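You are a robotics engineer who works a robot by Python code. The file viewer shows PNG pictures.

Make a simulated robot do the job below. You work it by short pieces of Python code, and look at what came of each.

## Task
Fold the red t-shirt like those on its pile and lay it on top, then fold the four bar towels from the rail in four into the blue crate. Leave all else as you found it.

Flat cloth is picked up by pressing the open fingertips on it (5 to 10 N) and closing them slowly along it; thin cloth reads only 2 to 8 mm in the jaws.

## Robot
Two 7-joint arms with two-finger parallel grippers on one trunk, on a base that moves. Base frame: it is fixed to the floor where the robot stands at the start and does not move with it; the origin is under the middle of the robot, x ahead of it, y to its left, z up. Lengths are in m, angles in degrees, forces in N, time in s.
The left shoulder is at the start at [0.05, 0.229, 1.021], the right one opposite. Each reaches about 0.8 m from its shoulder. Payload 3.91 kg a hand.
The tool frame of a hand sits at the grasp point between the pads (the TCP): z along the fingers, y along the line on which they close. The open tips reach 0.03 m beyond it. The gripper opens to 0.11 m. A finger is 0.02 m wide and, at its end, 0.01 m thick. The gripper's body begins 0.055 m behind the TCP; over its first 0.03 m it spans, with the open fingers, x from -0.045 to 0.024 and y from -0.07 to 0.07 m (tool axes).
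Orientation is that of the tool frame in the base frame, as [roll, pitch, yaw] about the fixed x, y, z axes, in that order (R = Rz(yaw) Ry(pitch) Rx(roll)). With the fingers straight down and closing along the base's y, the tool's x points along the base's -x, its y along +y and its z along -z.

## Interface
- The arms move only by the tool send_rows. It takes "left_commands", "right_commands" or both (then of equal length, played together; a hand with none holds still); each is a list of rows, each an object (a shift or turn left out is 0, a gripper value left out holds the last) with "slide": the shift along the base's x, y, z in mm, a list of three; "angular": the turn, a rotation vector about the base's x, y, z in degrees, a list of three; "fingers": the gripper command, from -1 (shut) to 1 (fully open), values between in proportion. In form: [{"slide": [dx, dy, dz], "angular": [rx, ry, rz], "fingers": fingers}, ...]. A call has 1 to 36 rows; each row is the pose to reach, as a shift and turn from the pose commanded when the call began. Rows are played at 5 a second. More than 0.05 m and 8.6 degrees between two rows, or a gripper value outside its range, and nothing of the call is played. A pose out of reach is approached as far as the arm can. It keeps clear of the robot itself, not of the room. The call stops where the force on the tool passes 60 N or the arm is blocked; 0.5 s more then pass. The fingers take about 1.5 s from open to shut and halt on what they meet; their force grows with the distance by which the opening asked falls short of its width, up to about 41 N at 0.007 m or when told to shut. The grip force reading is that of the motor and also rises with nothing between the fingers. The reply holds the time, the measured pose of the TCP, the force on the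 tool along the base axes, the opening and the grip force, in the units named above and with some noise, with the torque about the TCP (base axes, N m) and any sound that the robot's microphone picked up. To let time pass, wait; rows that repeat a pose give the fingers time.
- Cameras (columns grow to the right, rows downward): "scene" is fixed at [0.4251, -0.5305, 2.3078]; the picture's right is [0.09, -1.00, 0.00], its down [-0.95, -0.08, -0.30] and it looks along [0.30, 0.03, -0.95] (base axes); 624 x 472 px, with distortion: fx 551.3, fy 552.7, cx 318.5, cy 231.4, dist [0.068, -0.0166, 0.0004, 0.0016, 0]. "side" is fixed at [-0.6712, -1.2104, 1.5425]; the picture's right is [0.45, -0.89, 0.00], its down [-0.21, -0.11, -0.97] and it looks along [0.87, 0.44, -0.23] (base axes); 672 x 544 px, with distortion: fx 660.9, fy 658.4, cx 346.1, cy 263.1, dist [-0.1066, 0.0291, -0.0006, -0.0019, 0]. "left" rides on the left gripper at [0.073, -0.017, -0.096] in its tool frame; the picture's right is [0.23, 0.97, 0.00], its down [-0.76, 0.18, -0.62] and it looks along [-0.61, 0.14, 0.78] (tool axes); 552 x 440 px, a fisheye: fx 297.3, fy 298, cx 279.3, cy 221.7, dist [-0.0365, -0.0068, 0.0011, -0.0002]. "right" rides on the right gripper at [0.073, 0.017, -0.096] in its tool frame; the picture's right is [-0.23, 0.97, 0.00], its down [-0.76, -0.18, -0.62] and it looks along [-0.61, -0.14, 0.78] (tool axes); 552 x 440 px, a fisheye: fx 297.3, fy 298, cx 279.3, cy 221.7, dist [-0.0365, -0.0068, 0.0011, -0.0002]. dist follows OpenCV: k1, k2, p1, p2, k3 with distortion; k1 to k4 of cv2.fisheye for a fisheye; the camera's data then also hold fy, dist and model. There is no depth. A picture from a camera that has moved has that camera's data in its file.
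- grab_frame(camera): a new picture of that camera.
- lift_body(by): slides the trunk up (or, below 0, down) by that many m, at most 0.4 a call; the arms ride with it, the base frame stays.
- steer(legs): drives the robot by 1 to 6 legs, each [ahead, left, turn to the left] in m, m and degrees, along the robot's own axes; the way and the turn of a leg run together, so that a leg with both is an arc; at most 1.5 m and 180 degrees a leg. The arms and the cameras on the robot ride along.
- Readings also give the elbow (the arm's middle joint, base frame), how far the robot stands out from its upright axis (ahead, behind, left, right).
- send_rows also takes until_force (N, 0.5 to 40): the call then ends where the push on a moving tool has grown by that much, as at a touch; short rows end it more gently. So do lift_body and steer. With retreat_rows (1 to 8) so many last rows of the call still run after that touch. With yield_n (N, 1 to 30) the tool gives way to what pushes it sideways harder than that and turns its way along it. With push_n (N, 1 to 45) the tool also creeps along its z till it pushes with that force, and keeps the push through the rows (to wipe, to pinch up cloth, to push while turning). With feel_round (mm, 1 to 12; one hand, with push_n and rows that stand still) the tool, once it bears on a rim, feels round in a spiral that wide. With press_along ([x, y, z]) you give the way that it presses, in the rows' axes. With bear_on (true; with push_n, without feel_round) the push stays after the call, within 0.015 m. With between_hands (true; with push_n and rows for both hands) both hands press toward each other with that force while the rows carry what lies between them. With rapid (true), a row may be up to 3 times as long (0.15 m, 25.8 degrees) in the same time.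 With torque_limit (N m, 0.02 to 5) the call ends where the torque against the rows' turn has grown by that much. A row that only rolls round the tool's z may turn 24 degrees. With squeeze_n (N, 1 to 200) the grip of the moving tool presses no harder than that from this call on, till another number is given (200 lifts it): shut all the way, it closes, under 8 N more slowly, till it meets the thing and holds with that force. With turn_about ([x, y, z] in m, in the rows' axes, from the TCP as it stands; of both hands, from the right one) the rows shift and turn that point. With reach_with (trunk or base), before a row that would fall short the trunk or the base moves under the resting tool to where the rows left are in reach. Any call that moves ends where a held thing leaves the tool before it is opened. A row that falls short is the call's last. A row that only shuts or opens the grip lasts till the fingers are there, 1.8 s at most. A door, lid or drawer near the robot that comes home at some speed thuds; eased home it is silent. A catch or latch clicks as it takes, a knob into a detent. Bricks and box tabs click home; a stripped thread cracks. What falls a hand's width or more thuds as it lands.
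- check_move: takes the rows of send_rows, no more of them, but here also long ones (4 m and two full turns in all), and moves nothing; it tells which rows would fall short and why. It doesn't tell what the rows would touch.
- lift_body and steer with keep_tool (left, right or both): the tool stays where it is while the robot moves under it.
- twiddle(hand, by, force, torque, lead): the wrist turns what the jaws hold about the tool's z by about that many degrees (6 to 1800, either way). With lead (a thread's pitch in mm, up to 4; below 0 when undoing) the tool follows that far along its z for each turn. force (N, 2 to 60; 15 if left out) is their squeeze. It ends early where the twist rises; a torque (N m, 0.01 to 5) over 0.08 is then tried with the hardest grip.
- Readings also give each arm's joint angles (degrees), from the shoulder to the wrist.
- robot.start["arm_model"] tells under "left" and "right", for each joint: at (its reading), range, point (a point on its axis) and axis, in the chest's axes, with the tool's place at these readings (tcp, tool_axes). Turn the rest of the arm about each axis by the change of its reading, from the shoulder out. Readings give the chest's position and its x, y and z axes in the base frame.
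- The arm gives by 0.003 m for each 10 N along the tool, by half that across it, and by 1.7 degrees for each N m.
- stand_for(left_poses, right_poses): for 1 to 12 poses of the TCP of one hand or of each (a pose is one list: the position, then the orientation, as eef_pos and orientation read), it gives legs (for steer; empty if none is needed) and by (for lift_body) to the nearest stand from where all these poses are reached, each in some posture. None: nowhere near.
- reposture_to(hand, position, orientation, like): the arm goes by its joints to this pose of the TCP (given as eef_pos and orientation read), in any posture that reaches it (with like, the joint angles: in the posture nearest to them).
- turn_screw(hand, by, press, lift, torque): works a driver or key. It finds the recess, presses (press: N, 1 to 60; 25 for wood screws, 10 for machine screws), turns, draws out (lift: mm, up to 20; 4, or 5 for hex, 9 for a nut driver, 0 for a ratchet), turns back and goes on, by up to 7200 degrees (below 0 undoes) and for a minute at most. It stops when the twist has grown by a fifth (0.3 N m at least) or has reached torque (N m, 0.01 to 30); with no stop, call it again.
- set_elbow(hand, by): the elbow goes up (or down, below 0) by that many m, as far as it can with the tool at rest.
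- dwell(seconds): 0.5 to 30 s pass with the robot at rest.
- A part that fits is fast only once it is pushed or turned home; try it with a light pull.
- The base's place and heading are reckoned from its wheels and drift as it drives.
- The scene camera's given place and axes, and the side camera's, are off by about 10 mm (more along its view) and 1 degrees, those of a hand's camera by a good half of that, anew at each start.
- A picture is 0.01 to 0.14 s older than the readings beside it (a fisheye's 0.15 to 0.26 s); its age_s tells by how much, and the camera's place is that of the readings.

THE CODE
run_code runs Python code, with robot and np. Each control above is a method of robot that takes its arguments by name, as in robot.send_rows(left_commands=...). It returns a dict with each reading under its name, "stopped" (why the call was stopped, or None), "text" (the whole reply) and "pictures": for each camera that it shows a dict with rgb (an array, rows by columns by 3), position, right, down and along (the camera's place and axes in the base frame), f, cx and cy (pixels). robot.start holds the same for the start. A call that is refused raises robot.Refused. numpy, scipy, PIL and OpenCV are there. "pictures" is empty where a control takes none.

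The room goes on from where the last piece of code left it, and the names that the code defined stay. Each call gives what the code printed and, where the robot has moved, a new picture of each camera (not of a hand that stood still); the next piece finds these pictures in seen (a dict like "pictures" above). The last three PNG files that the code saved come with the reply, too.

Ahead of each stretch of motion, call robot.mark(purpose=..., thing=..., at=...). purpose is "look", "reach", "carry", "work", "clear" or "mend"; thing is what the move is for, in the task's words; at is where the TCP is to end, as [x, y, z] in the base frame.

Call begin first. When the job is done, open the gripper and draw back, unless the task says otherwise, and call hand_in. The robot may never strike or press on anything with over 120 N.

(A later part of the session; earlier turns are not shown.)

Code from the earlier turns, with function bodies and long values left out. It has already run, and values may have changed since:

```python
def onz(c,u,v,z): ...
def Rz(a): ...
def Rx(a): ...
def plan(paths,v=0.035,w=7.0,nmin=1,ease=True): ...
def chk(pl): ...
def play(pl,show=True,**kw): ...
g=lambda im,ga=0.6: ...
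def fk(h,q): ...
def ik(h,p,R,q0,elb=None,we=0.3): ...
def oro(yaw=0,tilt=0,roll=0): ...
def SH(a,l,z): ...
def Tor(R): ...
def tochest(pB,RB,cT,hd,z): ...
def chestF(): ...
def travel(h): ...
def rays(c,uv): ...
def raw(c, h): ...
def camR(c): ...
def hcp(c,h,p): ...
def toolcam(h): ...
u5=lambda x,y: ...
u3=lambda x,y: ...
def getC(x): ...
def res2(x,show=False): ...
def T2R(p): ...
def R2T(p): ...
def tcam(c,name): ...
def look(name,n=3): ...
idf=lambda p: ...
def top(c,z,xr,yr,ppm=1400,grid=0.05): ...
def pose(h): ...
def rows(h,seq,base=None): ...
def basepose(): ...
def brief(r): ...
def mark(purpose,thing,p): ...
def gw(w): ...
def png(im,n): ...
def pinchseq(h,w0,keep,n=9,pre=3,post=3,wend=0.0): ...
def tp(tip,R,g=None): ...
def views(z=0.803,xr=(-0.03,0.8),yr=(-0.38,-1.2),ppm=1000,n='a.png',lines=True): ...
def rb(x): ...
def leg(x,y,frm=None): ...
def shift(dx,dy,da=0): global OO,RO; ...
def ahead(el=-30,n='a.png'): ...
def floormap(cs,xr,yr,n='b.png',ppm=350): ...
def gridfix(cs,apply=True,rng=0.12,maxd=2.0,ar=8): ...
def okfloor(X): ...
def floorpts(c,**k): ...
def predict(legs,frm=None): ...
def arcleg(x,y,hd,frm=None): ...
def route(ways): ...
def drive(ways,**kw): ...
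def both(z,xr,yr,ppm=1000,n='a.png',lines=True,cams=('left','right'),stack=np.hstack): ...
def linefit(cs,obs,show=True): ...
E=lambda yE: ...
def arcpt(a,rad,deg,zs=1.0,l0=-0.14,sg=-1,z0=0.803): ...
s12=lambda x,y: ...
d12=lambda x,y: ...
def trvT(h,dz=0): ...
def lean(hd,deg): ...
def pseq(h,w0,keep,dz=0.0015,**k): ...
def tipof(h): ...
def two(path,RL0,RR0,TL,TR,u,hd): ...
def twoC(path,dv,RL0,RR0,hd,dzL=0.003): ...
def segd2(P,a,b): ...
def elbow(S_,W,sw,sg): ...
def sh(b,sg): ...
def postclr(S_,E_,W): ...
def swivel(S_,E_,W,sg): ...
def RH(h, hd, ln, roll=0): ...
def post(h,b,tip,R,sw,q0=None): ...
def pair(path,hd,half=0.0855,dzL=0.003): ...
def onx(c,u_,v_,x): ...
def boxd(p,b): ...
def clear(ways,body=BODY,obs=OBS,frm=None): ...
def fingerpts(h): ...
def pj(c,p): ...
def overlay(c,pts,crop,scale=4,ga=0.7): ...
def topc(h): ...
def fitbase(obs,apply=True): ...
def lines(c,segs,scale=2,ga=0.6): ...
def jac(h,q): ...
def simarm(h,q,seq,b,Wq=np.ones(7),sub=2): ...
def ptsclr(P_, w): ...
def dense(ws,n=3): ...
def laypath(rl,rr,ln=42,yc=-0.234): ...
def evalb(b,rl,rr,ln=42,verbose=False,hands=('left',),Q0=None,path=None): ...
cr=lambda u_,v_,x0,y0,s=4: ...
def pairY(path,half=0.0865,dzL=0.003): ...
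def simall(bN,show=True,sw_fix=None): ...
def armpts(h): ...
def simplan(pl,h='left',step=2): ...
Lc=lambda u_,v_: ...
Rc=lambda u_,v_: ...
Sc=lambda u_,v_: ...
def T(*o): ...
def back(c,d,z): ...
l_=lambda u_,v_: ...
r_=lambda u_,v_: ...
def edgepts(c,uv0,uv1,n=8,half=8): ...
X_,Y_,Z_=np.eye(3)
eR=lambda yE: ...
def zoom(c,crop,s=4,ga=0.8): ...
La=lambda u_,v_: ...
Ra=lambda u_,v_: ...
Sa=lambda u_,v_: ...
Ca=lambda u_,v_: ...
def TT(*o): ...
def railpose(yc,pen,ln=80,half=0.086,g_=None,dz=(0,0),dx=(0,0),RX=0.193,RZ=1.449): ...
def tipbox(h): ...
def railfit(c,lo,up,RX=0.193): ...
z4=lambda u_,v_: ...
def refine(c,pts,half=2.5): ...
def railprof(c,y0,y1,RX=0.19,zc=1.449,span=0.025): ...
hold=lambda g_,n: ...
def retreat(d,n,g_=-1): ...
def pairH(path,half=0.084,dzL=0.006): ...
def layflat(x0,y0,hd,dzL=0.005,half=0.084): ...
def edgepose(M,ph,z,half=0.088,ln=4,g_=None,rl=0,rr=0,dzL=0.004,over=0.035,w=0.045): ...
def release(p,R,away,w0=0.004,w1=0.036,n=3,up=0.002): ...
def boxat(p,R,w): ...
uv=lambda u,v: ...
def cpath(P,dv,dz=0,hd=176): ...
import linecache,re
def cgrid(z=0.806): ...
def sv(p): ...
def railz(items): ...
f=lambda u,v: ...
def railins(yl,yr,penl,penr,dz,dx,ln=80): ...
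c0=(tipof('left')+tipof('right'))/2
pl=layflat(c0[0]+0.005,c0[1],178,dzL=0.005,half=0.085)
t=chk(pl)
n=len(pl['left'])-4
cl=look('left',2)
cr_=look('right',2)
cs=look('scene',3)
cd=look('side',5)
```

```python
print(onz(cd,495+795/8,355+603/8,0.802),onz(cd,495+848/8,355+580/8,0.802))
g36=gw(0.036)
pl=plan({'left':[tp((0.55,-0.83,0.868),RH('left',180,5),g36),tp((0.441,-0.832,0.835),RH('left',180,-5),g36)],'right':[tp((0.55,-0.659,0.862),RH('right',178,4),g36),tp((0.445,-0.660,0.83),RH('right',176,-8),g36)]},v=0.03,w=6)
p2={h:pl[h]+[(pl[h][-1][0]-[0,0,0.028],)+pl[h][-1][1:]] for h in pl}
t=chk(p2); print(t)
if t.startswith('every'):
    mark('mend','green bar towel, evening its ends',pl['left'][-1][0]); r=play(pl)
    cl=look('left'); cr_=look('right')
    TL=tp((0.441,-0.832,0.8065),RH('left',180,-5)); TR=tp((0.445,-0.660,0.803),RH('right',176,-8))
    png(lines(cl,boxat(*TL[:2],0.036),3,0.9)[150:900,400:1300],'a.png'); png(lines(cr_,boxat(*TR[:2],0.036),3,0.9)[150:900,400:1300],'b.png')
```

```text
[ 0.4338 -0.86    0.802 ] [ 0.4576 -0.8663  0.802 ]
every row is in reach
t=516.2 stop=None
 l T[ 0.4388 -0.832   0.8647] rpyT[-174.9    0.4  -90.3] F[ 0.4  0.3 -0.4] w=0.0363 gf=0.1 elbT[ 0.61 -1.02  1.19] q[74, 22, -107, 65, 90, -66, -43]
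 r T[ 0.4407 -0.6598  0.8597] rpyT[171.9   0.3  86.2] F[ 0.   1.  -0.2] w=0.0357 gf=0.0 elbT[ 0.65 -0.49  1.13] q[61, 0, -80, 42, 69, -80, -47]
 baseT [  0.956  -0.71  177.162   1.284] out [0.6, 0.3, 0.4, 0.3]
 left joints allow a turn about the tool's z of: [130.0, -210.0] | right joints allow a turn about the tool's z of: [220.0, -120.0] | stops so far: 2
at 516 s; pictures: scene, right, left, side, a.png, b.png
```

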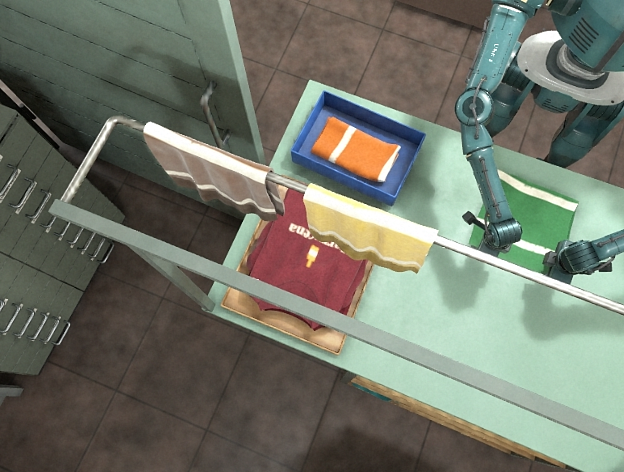

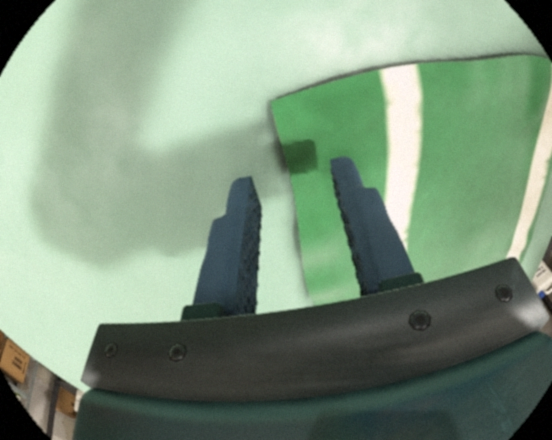

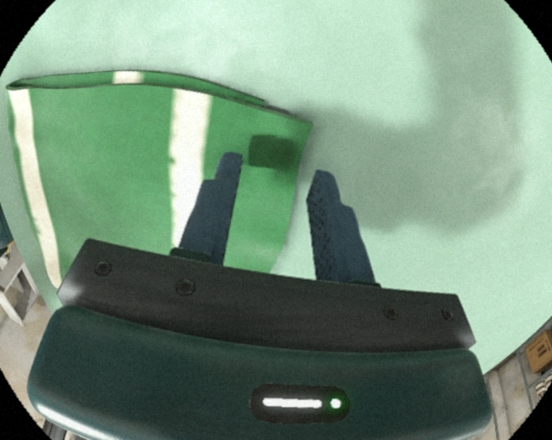

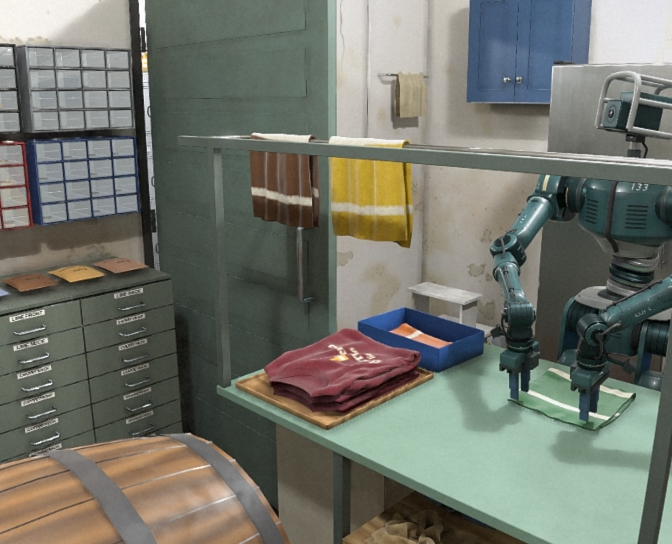

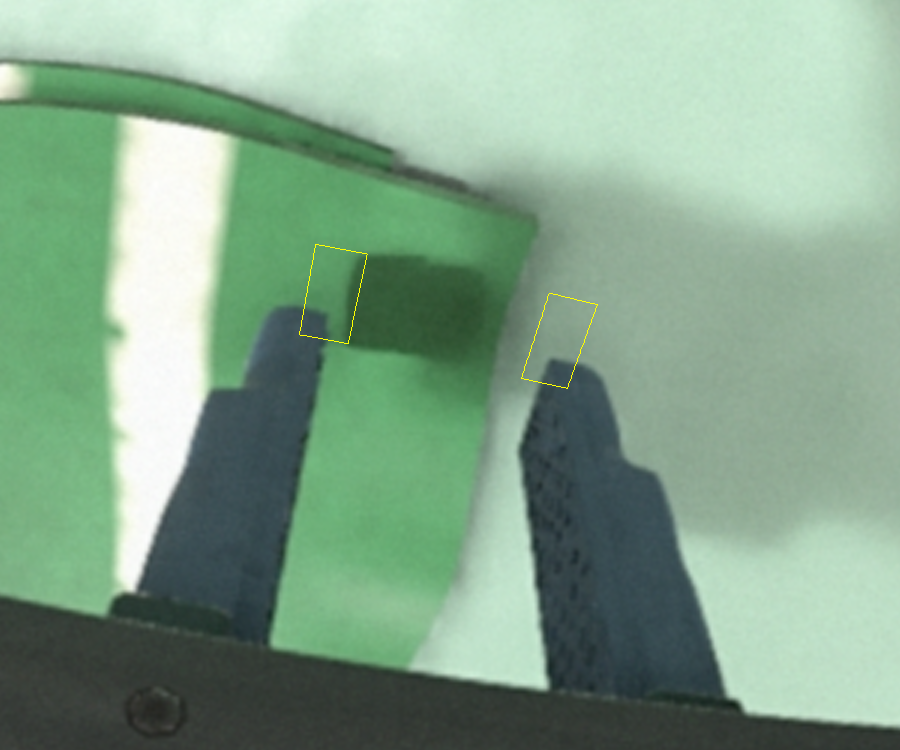

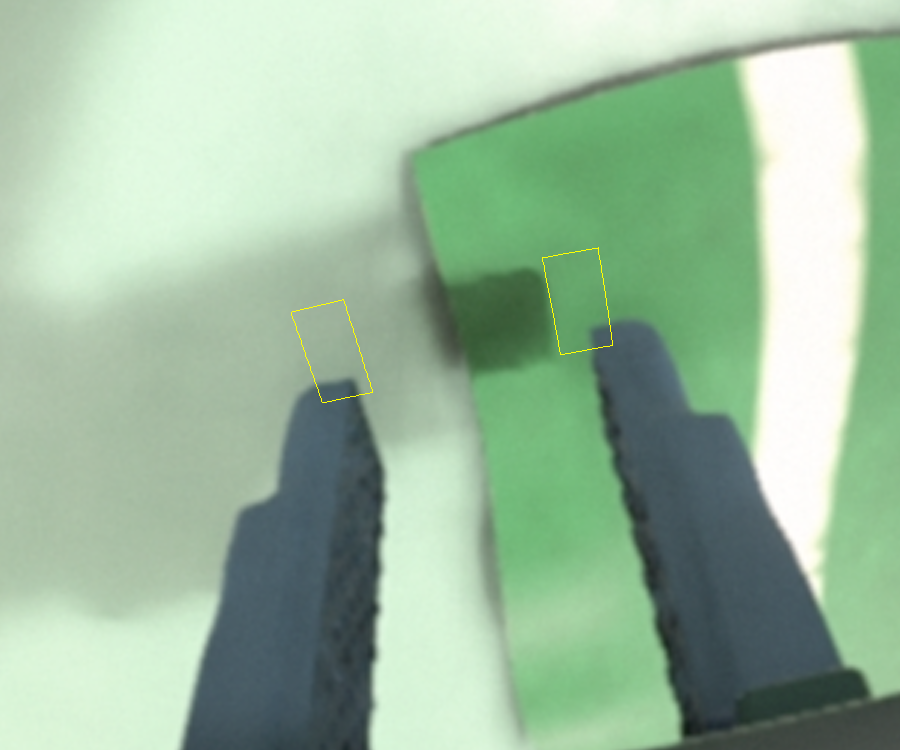

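```python
print('bottom corner L',onz(cl,265.5,101,0.807),'top corner',onz(cl,312.5,122.5,0.807),'top corner R',onz(cr_,271,101,0.803))
TL=tp((0.436,-0.828,0.8105),RH('left',180,-7)); TR=tp((0.4455,-0.660,0.806),RH('right',176,-8))
r=play(plan({'left':[TL],'right':[TR]},v=0.014),show=False)
if not r['stopped']:
    r=play({'left':pseq('left',0.036,X_,dz=0.0015,n=6,pre=3,post=3),'right':pseq('right',0.036,Rz(-4)@X_,dz=0.0015,n=6,pre=3,post=3)},push_n=7,squeeze_n=18)
print(tipof('left'),tipof('right'))
cl=look('left',2); cr_=look('right',2)
png(np.hstack([zoom(cl,(130,40,400,280),3,.9),zoom(cr_,(180,40,450,280),3,.9)]),'a.png')
```

```text
bottom corner L [ 0.4575 -0.8625  0.807 ] top corner [ 0.4295 -0.857   0.807 ] top corner R [ 0.448  -0.6268  0.803 ]
t=520.5 stop=None
 l T[ 0.4485 -0.8274  0.8369] rpyT[-173.     0.   -89.8] F[0.7 1.1 5.4] w=0.0033 gf=12.5 elbT[ 0.61 -1.01  1.17] q[70, 19, -107, 60, 90, -65, -44]
 r T[ 0.4577 -0.6625  0.833 ] rpyT[172.3   0.2  86. ] F[-1.2 -1.  10.6] w=0.0066 gf=19.0 elbT[ 0.65 -0.48  1.12] q[57, 0, -80, 43, 66, -78, -46]
 baseT [  0.957  -0.71  177.168   1.284] out [0.58, 0.3, 0.38, 0.3]
 left joints allow a turn about the tool's z of: [120.0, -210.0] | right joints allow a turn about the tool's z of: [220.0, -120.0] | stops so far: 2
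[ 0.4521 -0.8274  0.8071] [ 0.4617 -0.6629  0.8033]
at 520 s; pictures: scene, right, left, side, a.png
```

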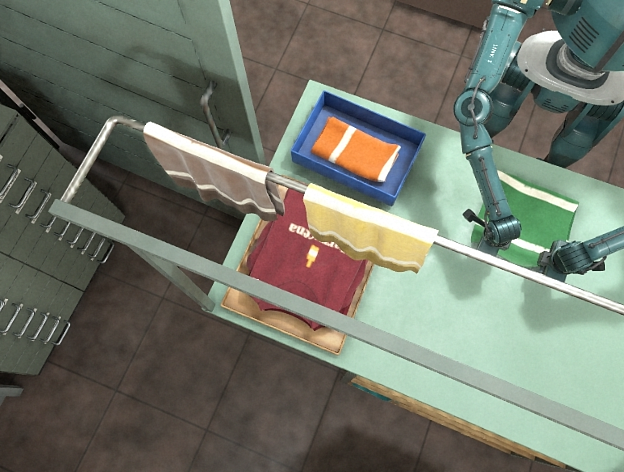

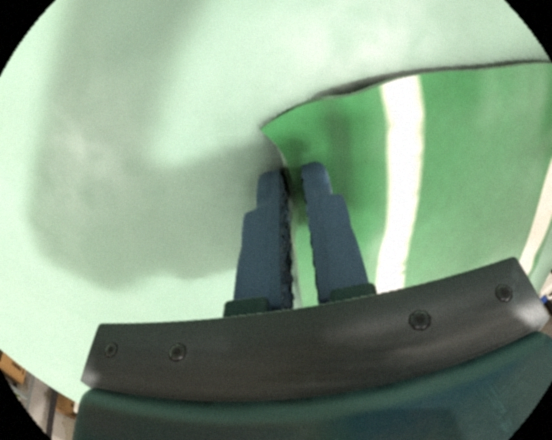

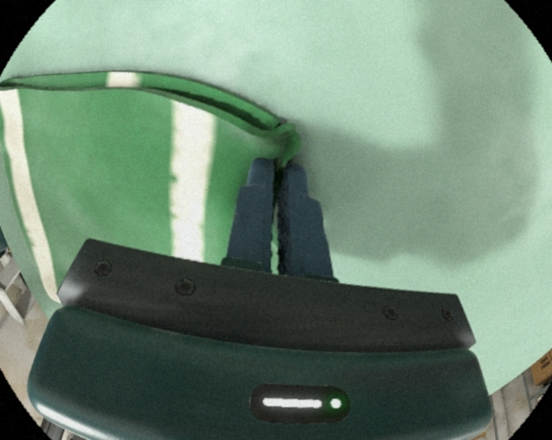

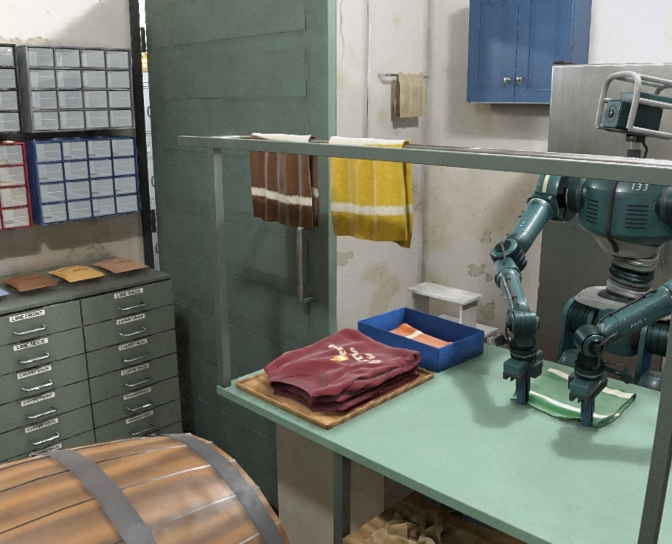

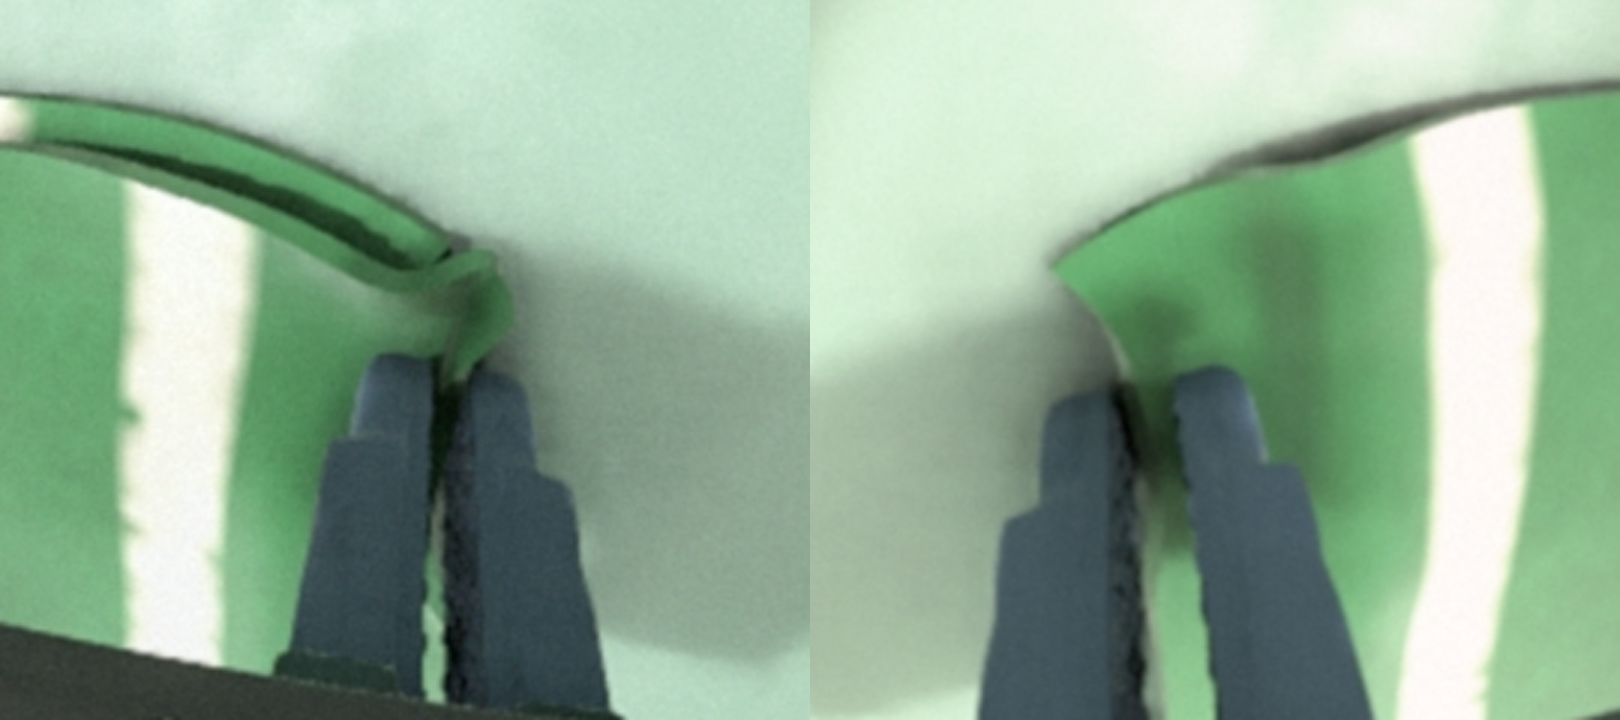

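```python
tL,tR=tipof('left'),tipof('right')
pl=plan({'left':[tp(tL+[0.002,0,0.012],RH('left',180,-6)),tp(tL+[0.012,0,0.045],RH('left',180,-3))],'right':[tp(tR+[0.002,0,0.012],RH('right',176,-7)),tp(tR+[0.012,0,0.045],RH('right',177,-3))]},v=0.012)
r=play(pl)
cl=look('left',2); cr_=look('right',2); cd=look('side',3)
png(np.hstack([zoom(cl,(130,40,400,280),3,.9),zoom(cr_,(180,40,450,280),3,.9)]),'a.png'); png(zoom(cd,(495,345,650,440),8,0.8),'b.png')
```

```text
t=522.0 stop=None
 l T[ 0.4623 -0.8282  0.8782] rpyT[-176.9   -0.1  -90.1] F[ 0.2  1.3 -0.4] w=0.0030 gf=18.2 elbT[ 0.61 -1.04  1.2 ] q[75, 26, -107, 76, 84, -66, -34]
 r T[ 0.4728 -0.6612  0.8731] rpyT[176.6  -0.1  86.6] F[-0.4 -0.2 -0.4] w=0.0030 gf=17.9 elbT[ 0.65 -0.44  1.12] q[58, 9, -81, 64, 63, -82, -34]
 baseT [  0.956  -0.71  177.162   1.284] out [0.55, 0.3, 0.42, 0.33]
 left joints allow a turn about the tool's z of: [130.0, -210.0] | right joints allow a turn about the tool's z of: [240.0, -140.0] | stops so far: 2
at 522 s; pictures: scene, right, left, side, a.png, b.png
```

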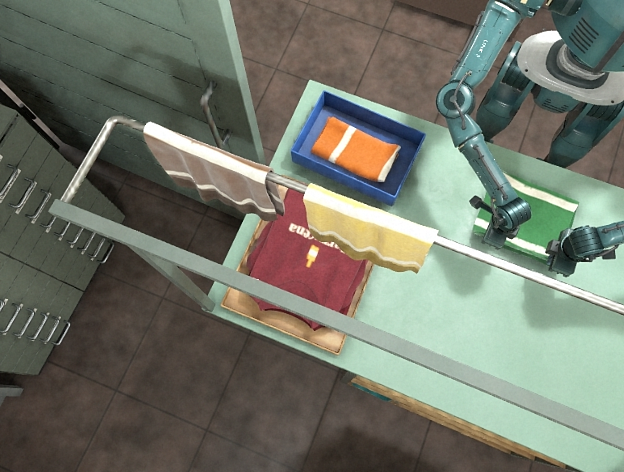

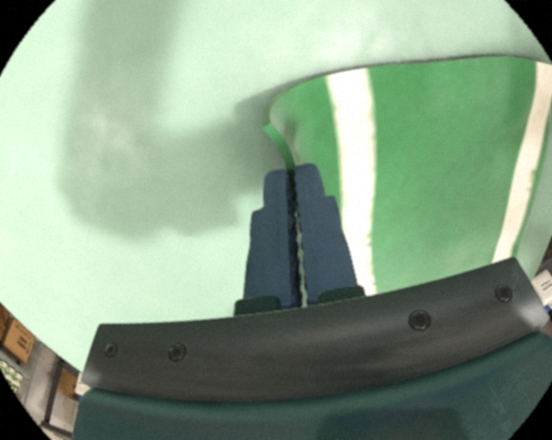

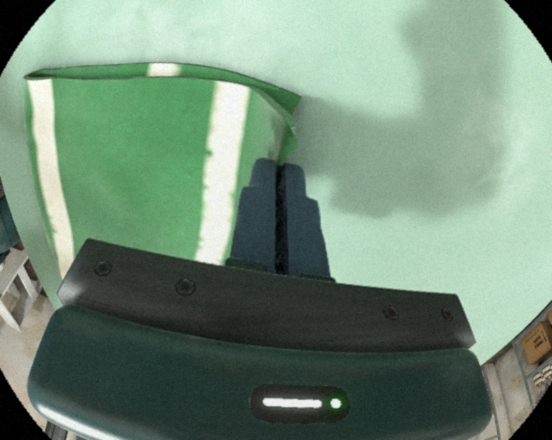

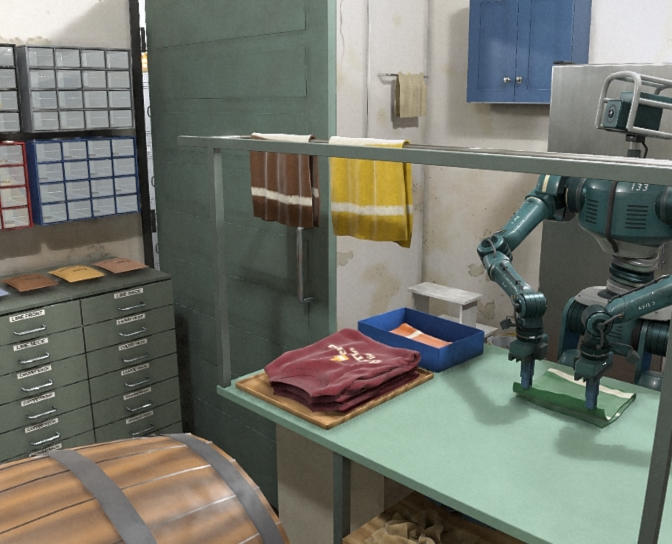

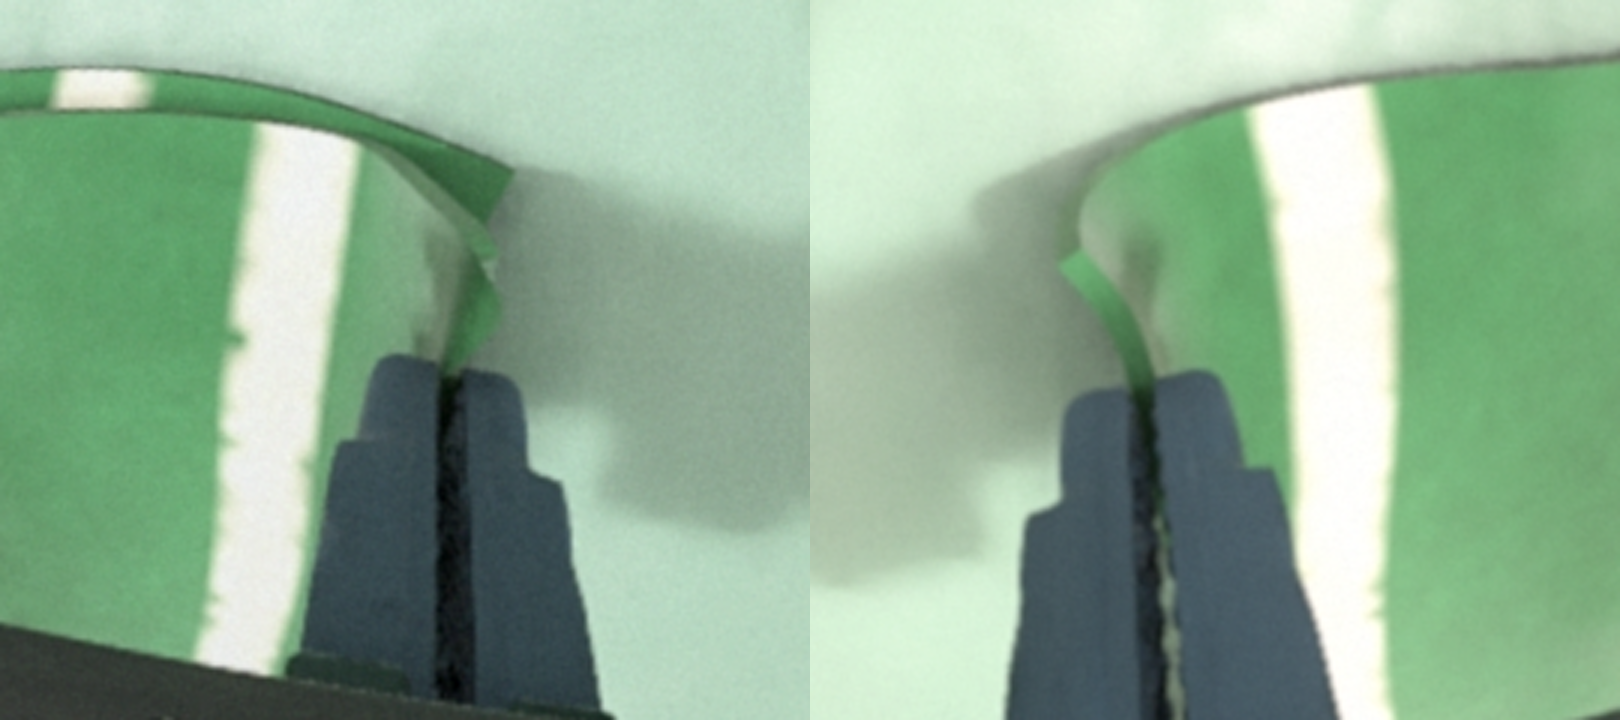

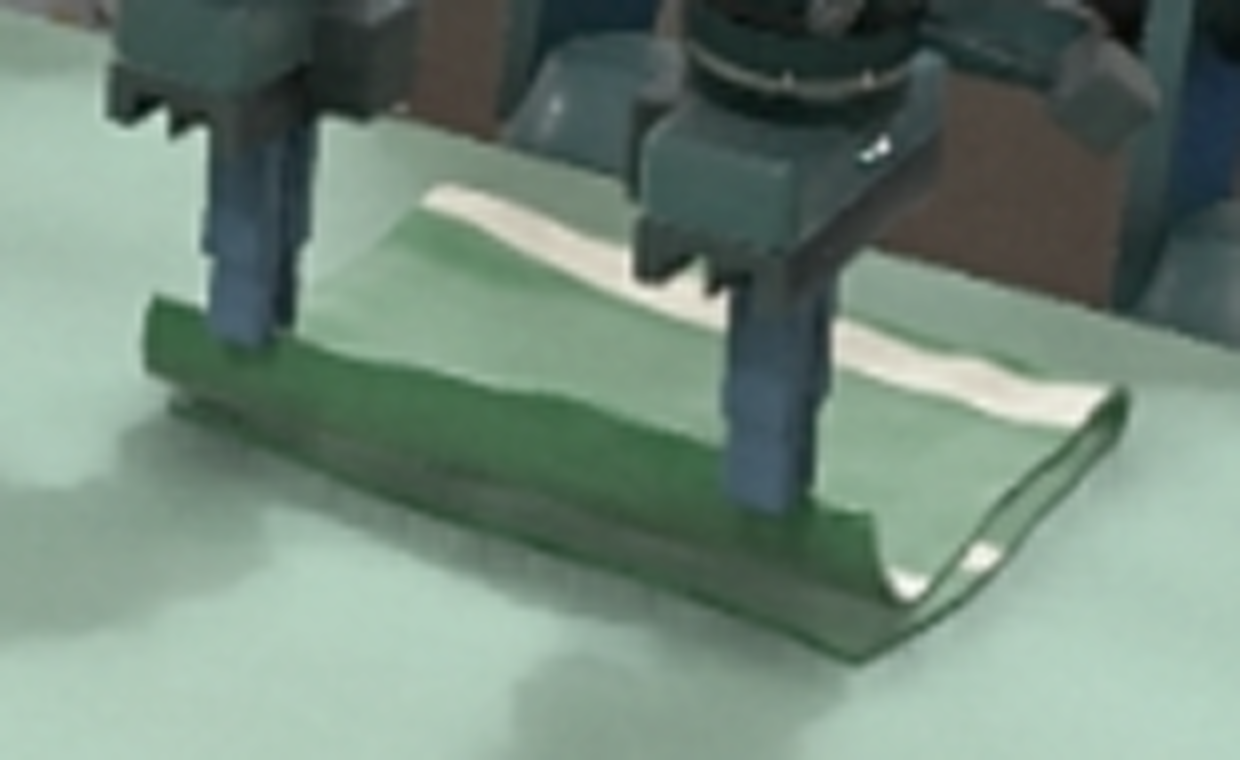

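```python
print(onz(cd,495+170/8,345+405/8,0.802),onz(cd,495+858/8,345+660/8,0.802),onz(cl,301,96.5,0.807))
zL,zR=0.8075,0.8025
bL=np.array([0.452,-0.828,zL]); bR=np.array([0.462,-0.661,zR])
dL=np.array([0.026,-0.004,0]); dR=np.array([0.016,-0.002,0])
P=[(0.065,0.12,6,0.1),(0.14,0.185,8,0.3),(0.21,0.203,4,0.6),(0.222,0.18,1,1),(0.17,0.165,6,1),(0.08,0.105,5,1),(0.012,0.032,0,1)]
def relay(P):
    return {'left':[tp(bL+X_*s+[0,0,z]+dL*f*np.array([1-0.55*s/0.225,1,1]),RH('left',180,ln)) for s,z,ln,f in P],'right':[tp(bR+X_*s+[0,0,z+0.004*s/0.2]+dR*f*np.array([1-0.55*s/0.225,1,1]),RH('right',178,ln)) for s,z,ln,f in P]}
pl=plan(relay(P[:6]),v=0.026,w=5); t=chk(pl); print(len(pl['left']),t)
if t.startswith('every'): r=play(pl)
cl=look('left',2); cr_=look('right',2); cd=look('side',3)
png(np.hstack([g(top(c,z,(0.38,0.75),(-0.55,-0.95),1500),.7) for c,z in ((cr_,0.803),(cl,0.807))]),'a.png'); png(zoom(cd,(495,325,660,440),7,0.8),'b.png')
```

```text
[ 0.4817 -0.6275  0.802 ] [ 0.4596 -0.8686  0.802 ] [ 0.4596 -0.8632  0.807 ]
20 every row is in reach
t=526.6 stop=None
 l T[ 0.5561 -0.8316  0.9425] rpyT[174.7   0.  -89.9] F[ 1.   0.8 -0.5] w=0.0030 gf=17.4 elbT[ 0.64 -1.1   1.25] q[83, 39, -112, 113, 68, -68, -7]
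 r T[ 0.5573 -0.6632  0.9383] rpyT[-174.7   -0.1   88. ] F[ 0.6 -0.1 -0.4] w=0.0027 gf=17.1 elbT[ 0.65 -0.38  1.16] q[66, 21, -91, 101, 61, -84, -9]
 baseT [  0.956  -0.71  177.162   1.284] out [0.45, 0.3, 0.48, 0.37]
 left joints allow a turn about the tool's z of: [170.0, -190.0] | right joints allow a turn about the tool's z of: [220.0, -170.0] | stops so far: 2
at 527 s; pictures: scene, right, left, side, a.png, b.png
```

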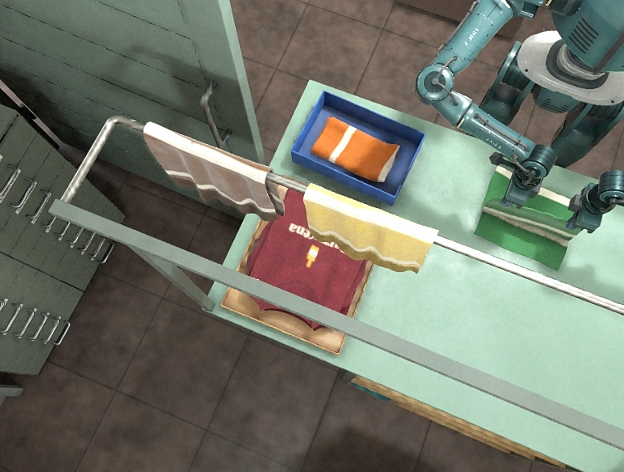

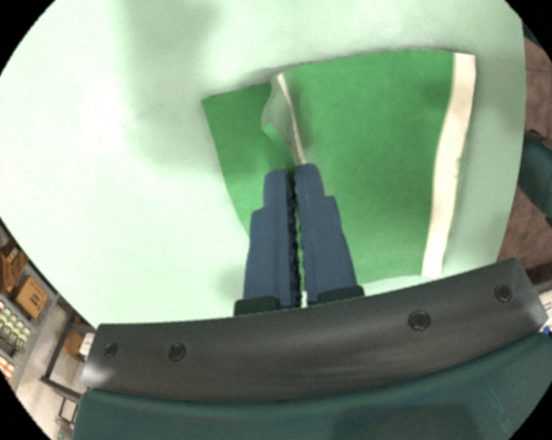

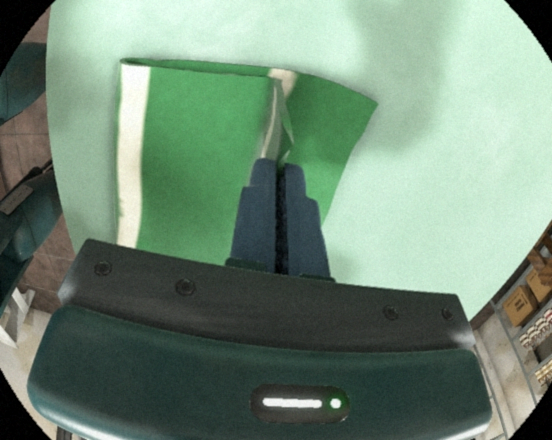

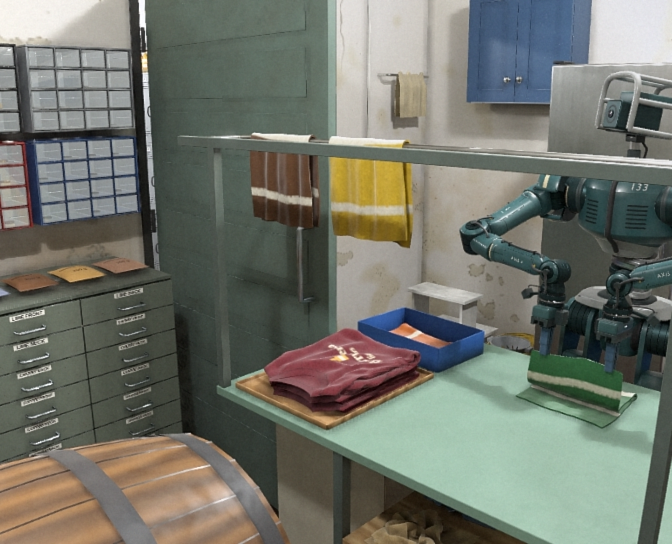

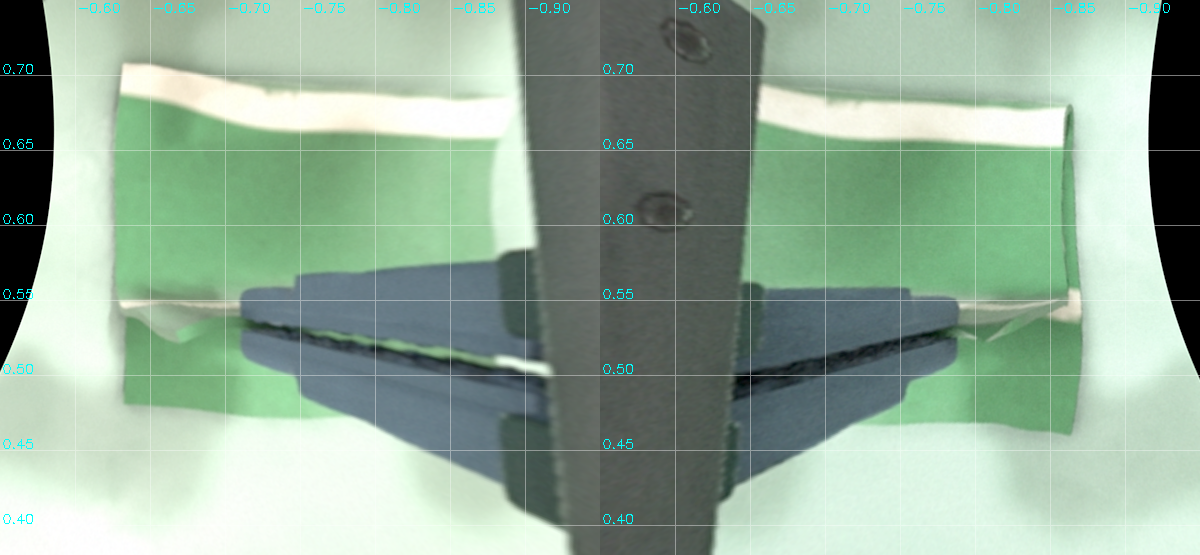

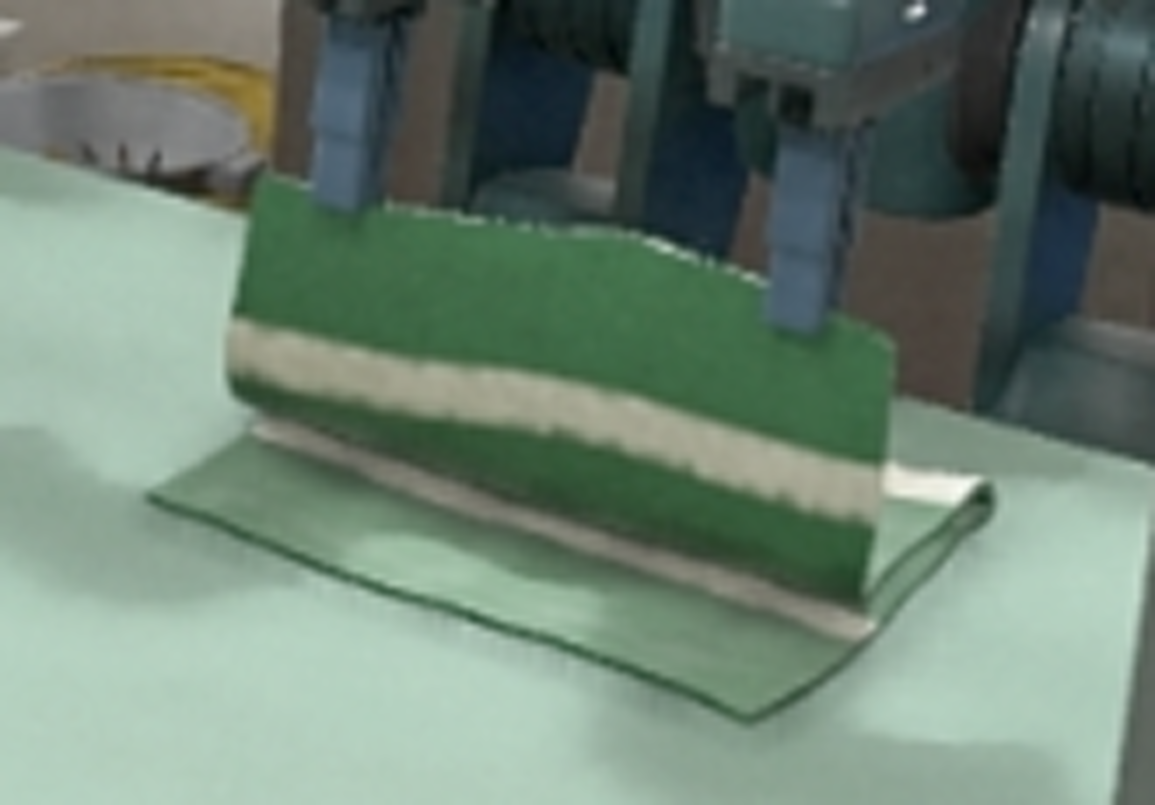

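```python
pl=plan({'left':[tp((0.495,-0.832,0.858),RH('left',180,0)),tp((0.460,-0.833,0.819),RH('left',180,-4))],'right':[tp((0.508,-0.663,0.853),RH('right',178,0)),tp((0.484,-0.663,0.815),RH('right',177,-4))]},v=0.018,w=4)
r=play(pl,show=False)
pl={}
for h in ('left','right'):
    pl[h]=release(*pose(h),-X_,w0=0.003,w1=0.036); p,R,_=pl[h][-1]; pl[h]+=[(p-X_*0.004+[0,0,0.008],R,None)]
mark('clear','green bar towel',pl['left'][-1][0]); r=play(pl,squeeze_n=200,show=False)
g48=gw(0.048); c0=(tipof('left')+tipof('right'))/2
hov=edgepose((0.59,-0.629),270,0.845,g_=g48,ln=7,over=0.036,w=0.048)
path=[(c0+[0.005,0.008,0.035],0,g48,0,0,186),((c0+hov[0])/2+[0,0,0.035],4,g48,0,0,228),hov]
pl=plan(pairY(path,0.084,0.005),v=0.03,w=7.5); t=chk(pl); print(len(pl['left']),t)
if t.startswith('every'):
    mark('reach','green bar towel, side edge',pl['left'][-1][0]); r=play(pl)
cl=look('left'); cr_=look('right'); cd=look('side',3)
png(np.hstack([g(top(c,z,(0.38,0.75),(-0.55,-0.95),1500),.7) for c,z in ((cr_,0.806),(cl,0.811))]),'a.png'); png(zoom(cd,(495,325,660,440),7,0.8),'b.png')
```

```text
15 every row is in reach
t=533.6 stop=None
 l T[ 0.6749 -0.6365  0.8795] rpyT[173.1  -0.4  -0.2] F[-0.1  0.4 -0.2] w=0.0477 gf=0.1 elbT[ 0.62 -0.9   1.14] q[63, 0, -105, 94, 63, -85, 103]
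 r T[ 0.5057 -0.6378  0.8748] rpyT[-172.8   -0.1 -180. ] F[ 0.   0.8 -0.7] w=0.0477 gf=0.0 elbT[ 0.65 -0.37  1.16] q[66, 21, -97, 82, 72, -66, -119]
 baseT [  0.956  -0.71  177.162   1.284] out [0.56, 0.3, 0.3, 0.39]
 left joints allow a turn about the tool's z of: [280.0, -100.0] | right joints allow a turn about the tool's z of: [320.0, -50.0] | stops so far: 2
at 534 s; pictures: scene, right, left, side, a.png, b.png
```

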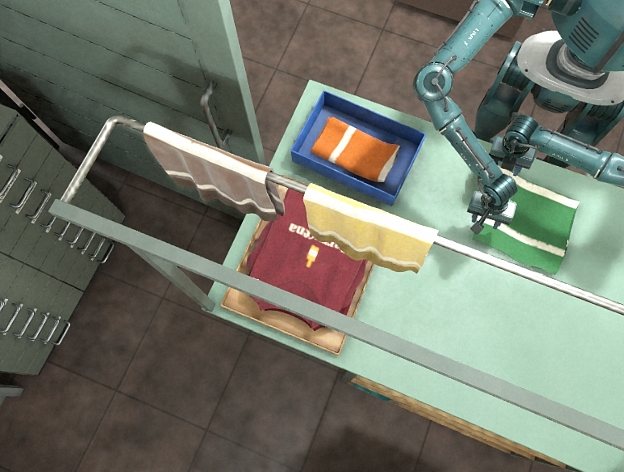

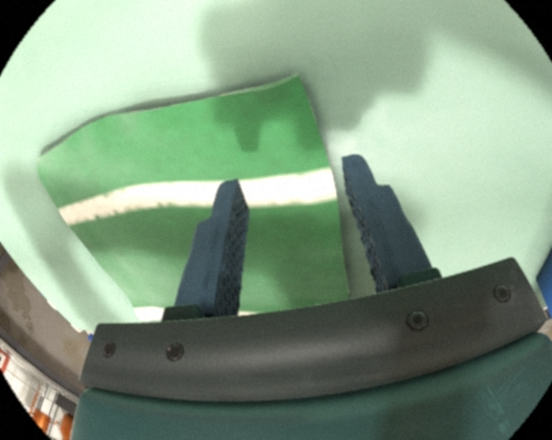

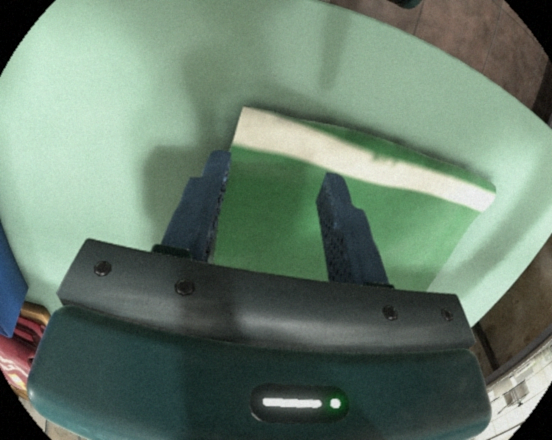

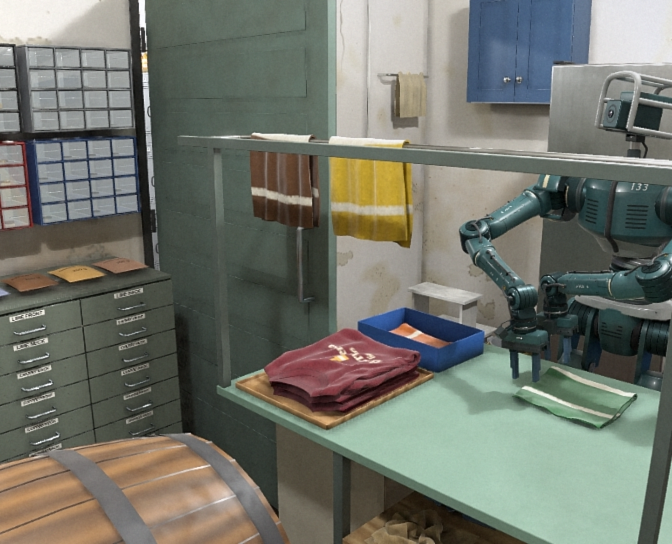

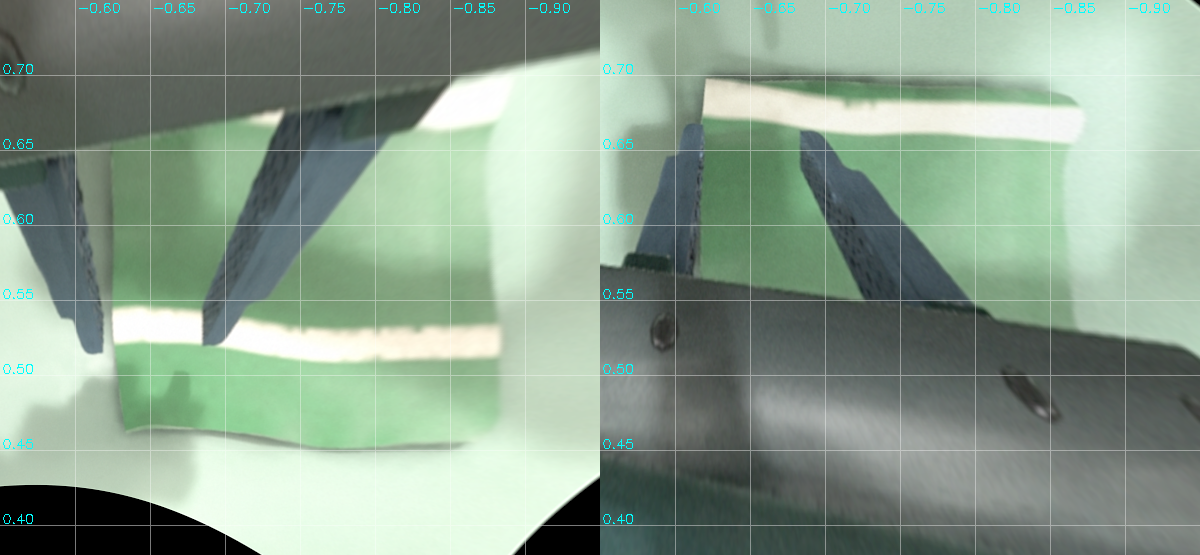

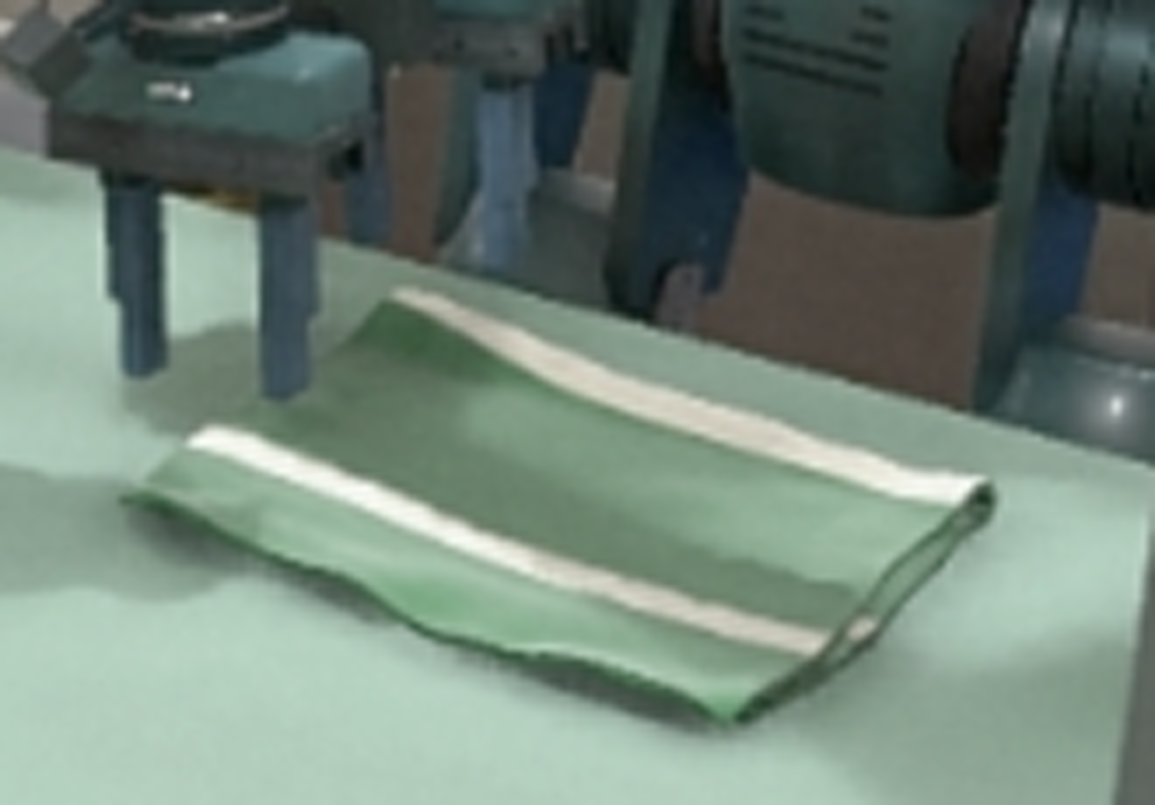

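```python
def sidepinch(L,R,hd,ln=7):
    TL=tp([L[0],L[1],0.812],RH('left',hd,ln)); TR=tp([R[0],R[1],0.807],RH('right',hd,ln))
    r=play(plan({'left':[TL],'right':[TR]},v=0.02),show=False)
    if not r['stopped']:
        k=Rz(hd)@X_
        r=play({h:pseq(h,0.048,k,dz=0.001,n=9,pre=4,post=3) for h in ('left','right')},push_n=7,squeeze_n=18)
    else: brief(r)
    print(tipof('left'),tipof('right'))
sidepinch((0.668,-0.632),(0.510,-0.638),272)
```

```text
t=538.4 stop=None
 l T[ 0.6683 -0.6504  0.8376] rpyT[172.8   0.5   1.9] F[-0.7  0.4  6.8] w=0.0129 gf=15.6 elbT[ 0.63 -0.91  1.12] q[59, 1, -108, 89, 59, -81, 102]
 r T[ 0.5105 -0.6562  0.8347] rpyT[-172.8   -0.3 -178.1] F[1.2 2.6 6.3] w=0.0126 gf=16.7 elbT[ 0.66 -0.4   1.14] q[62, 17, -98, 75, 70, -63, -122]
 baseT [  0.957  -0.71  177.162   1.284] out [0.55, 0.3, 0.3, 0.37]
 left joints allow a turn about the tool's z of: [280.0, -100.0] | right joints allow a turn about the tool's z of: [320.0, -50.0] | stops so far: 2
[ 0.6681 -0.6542  0.8078] [ 0.5105 -0.6599  0.8049]
at 538 s; pictures: scene, right, left, side
```

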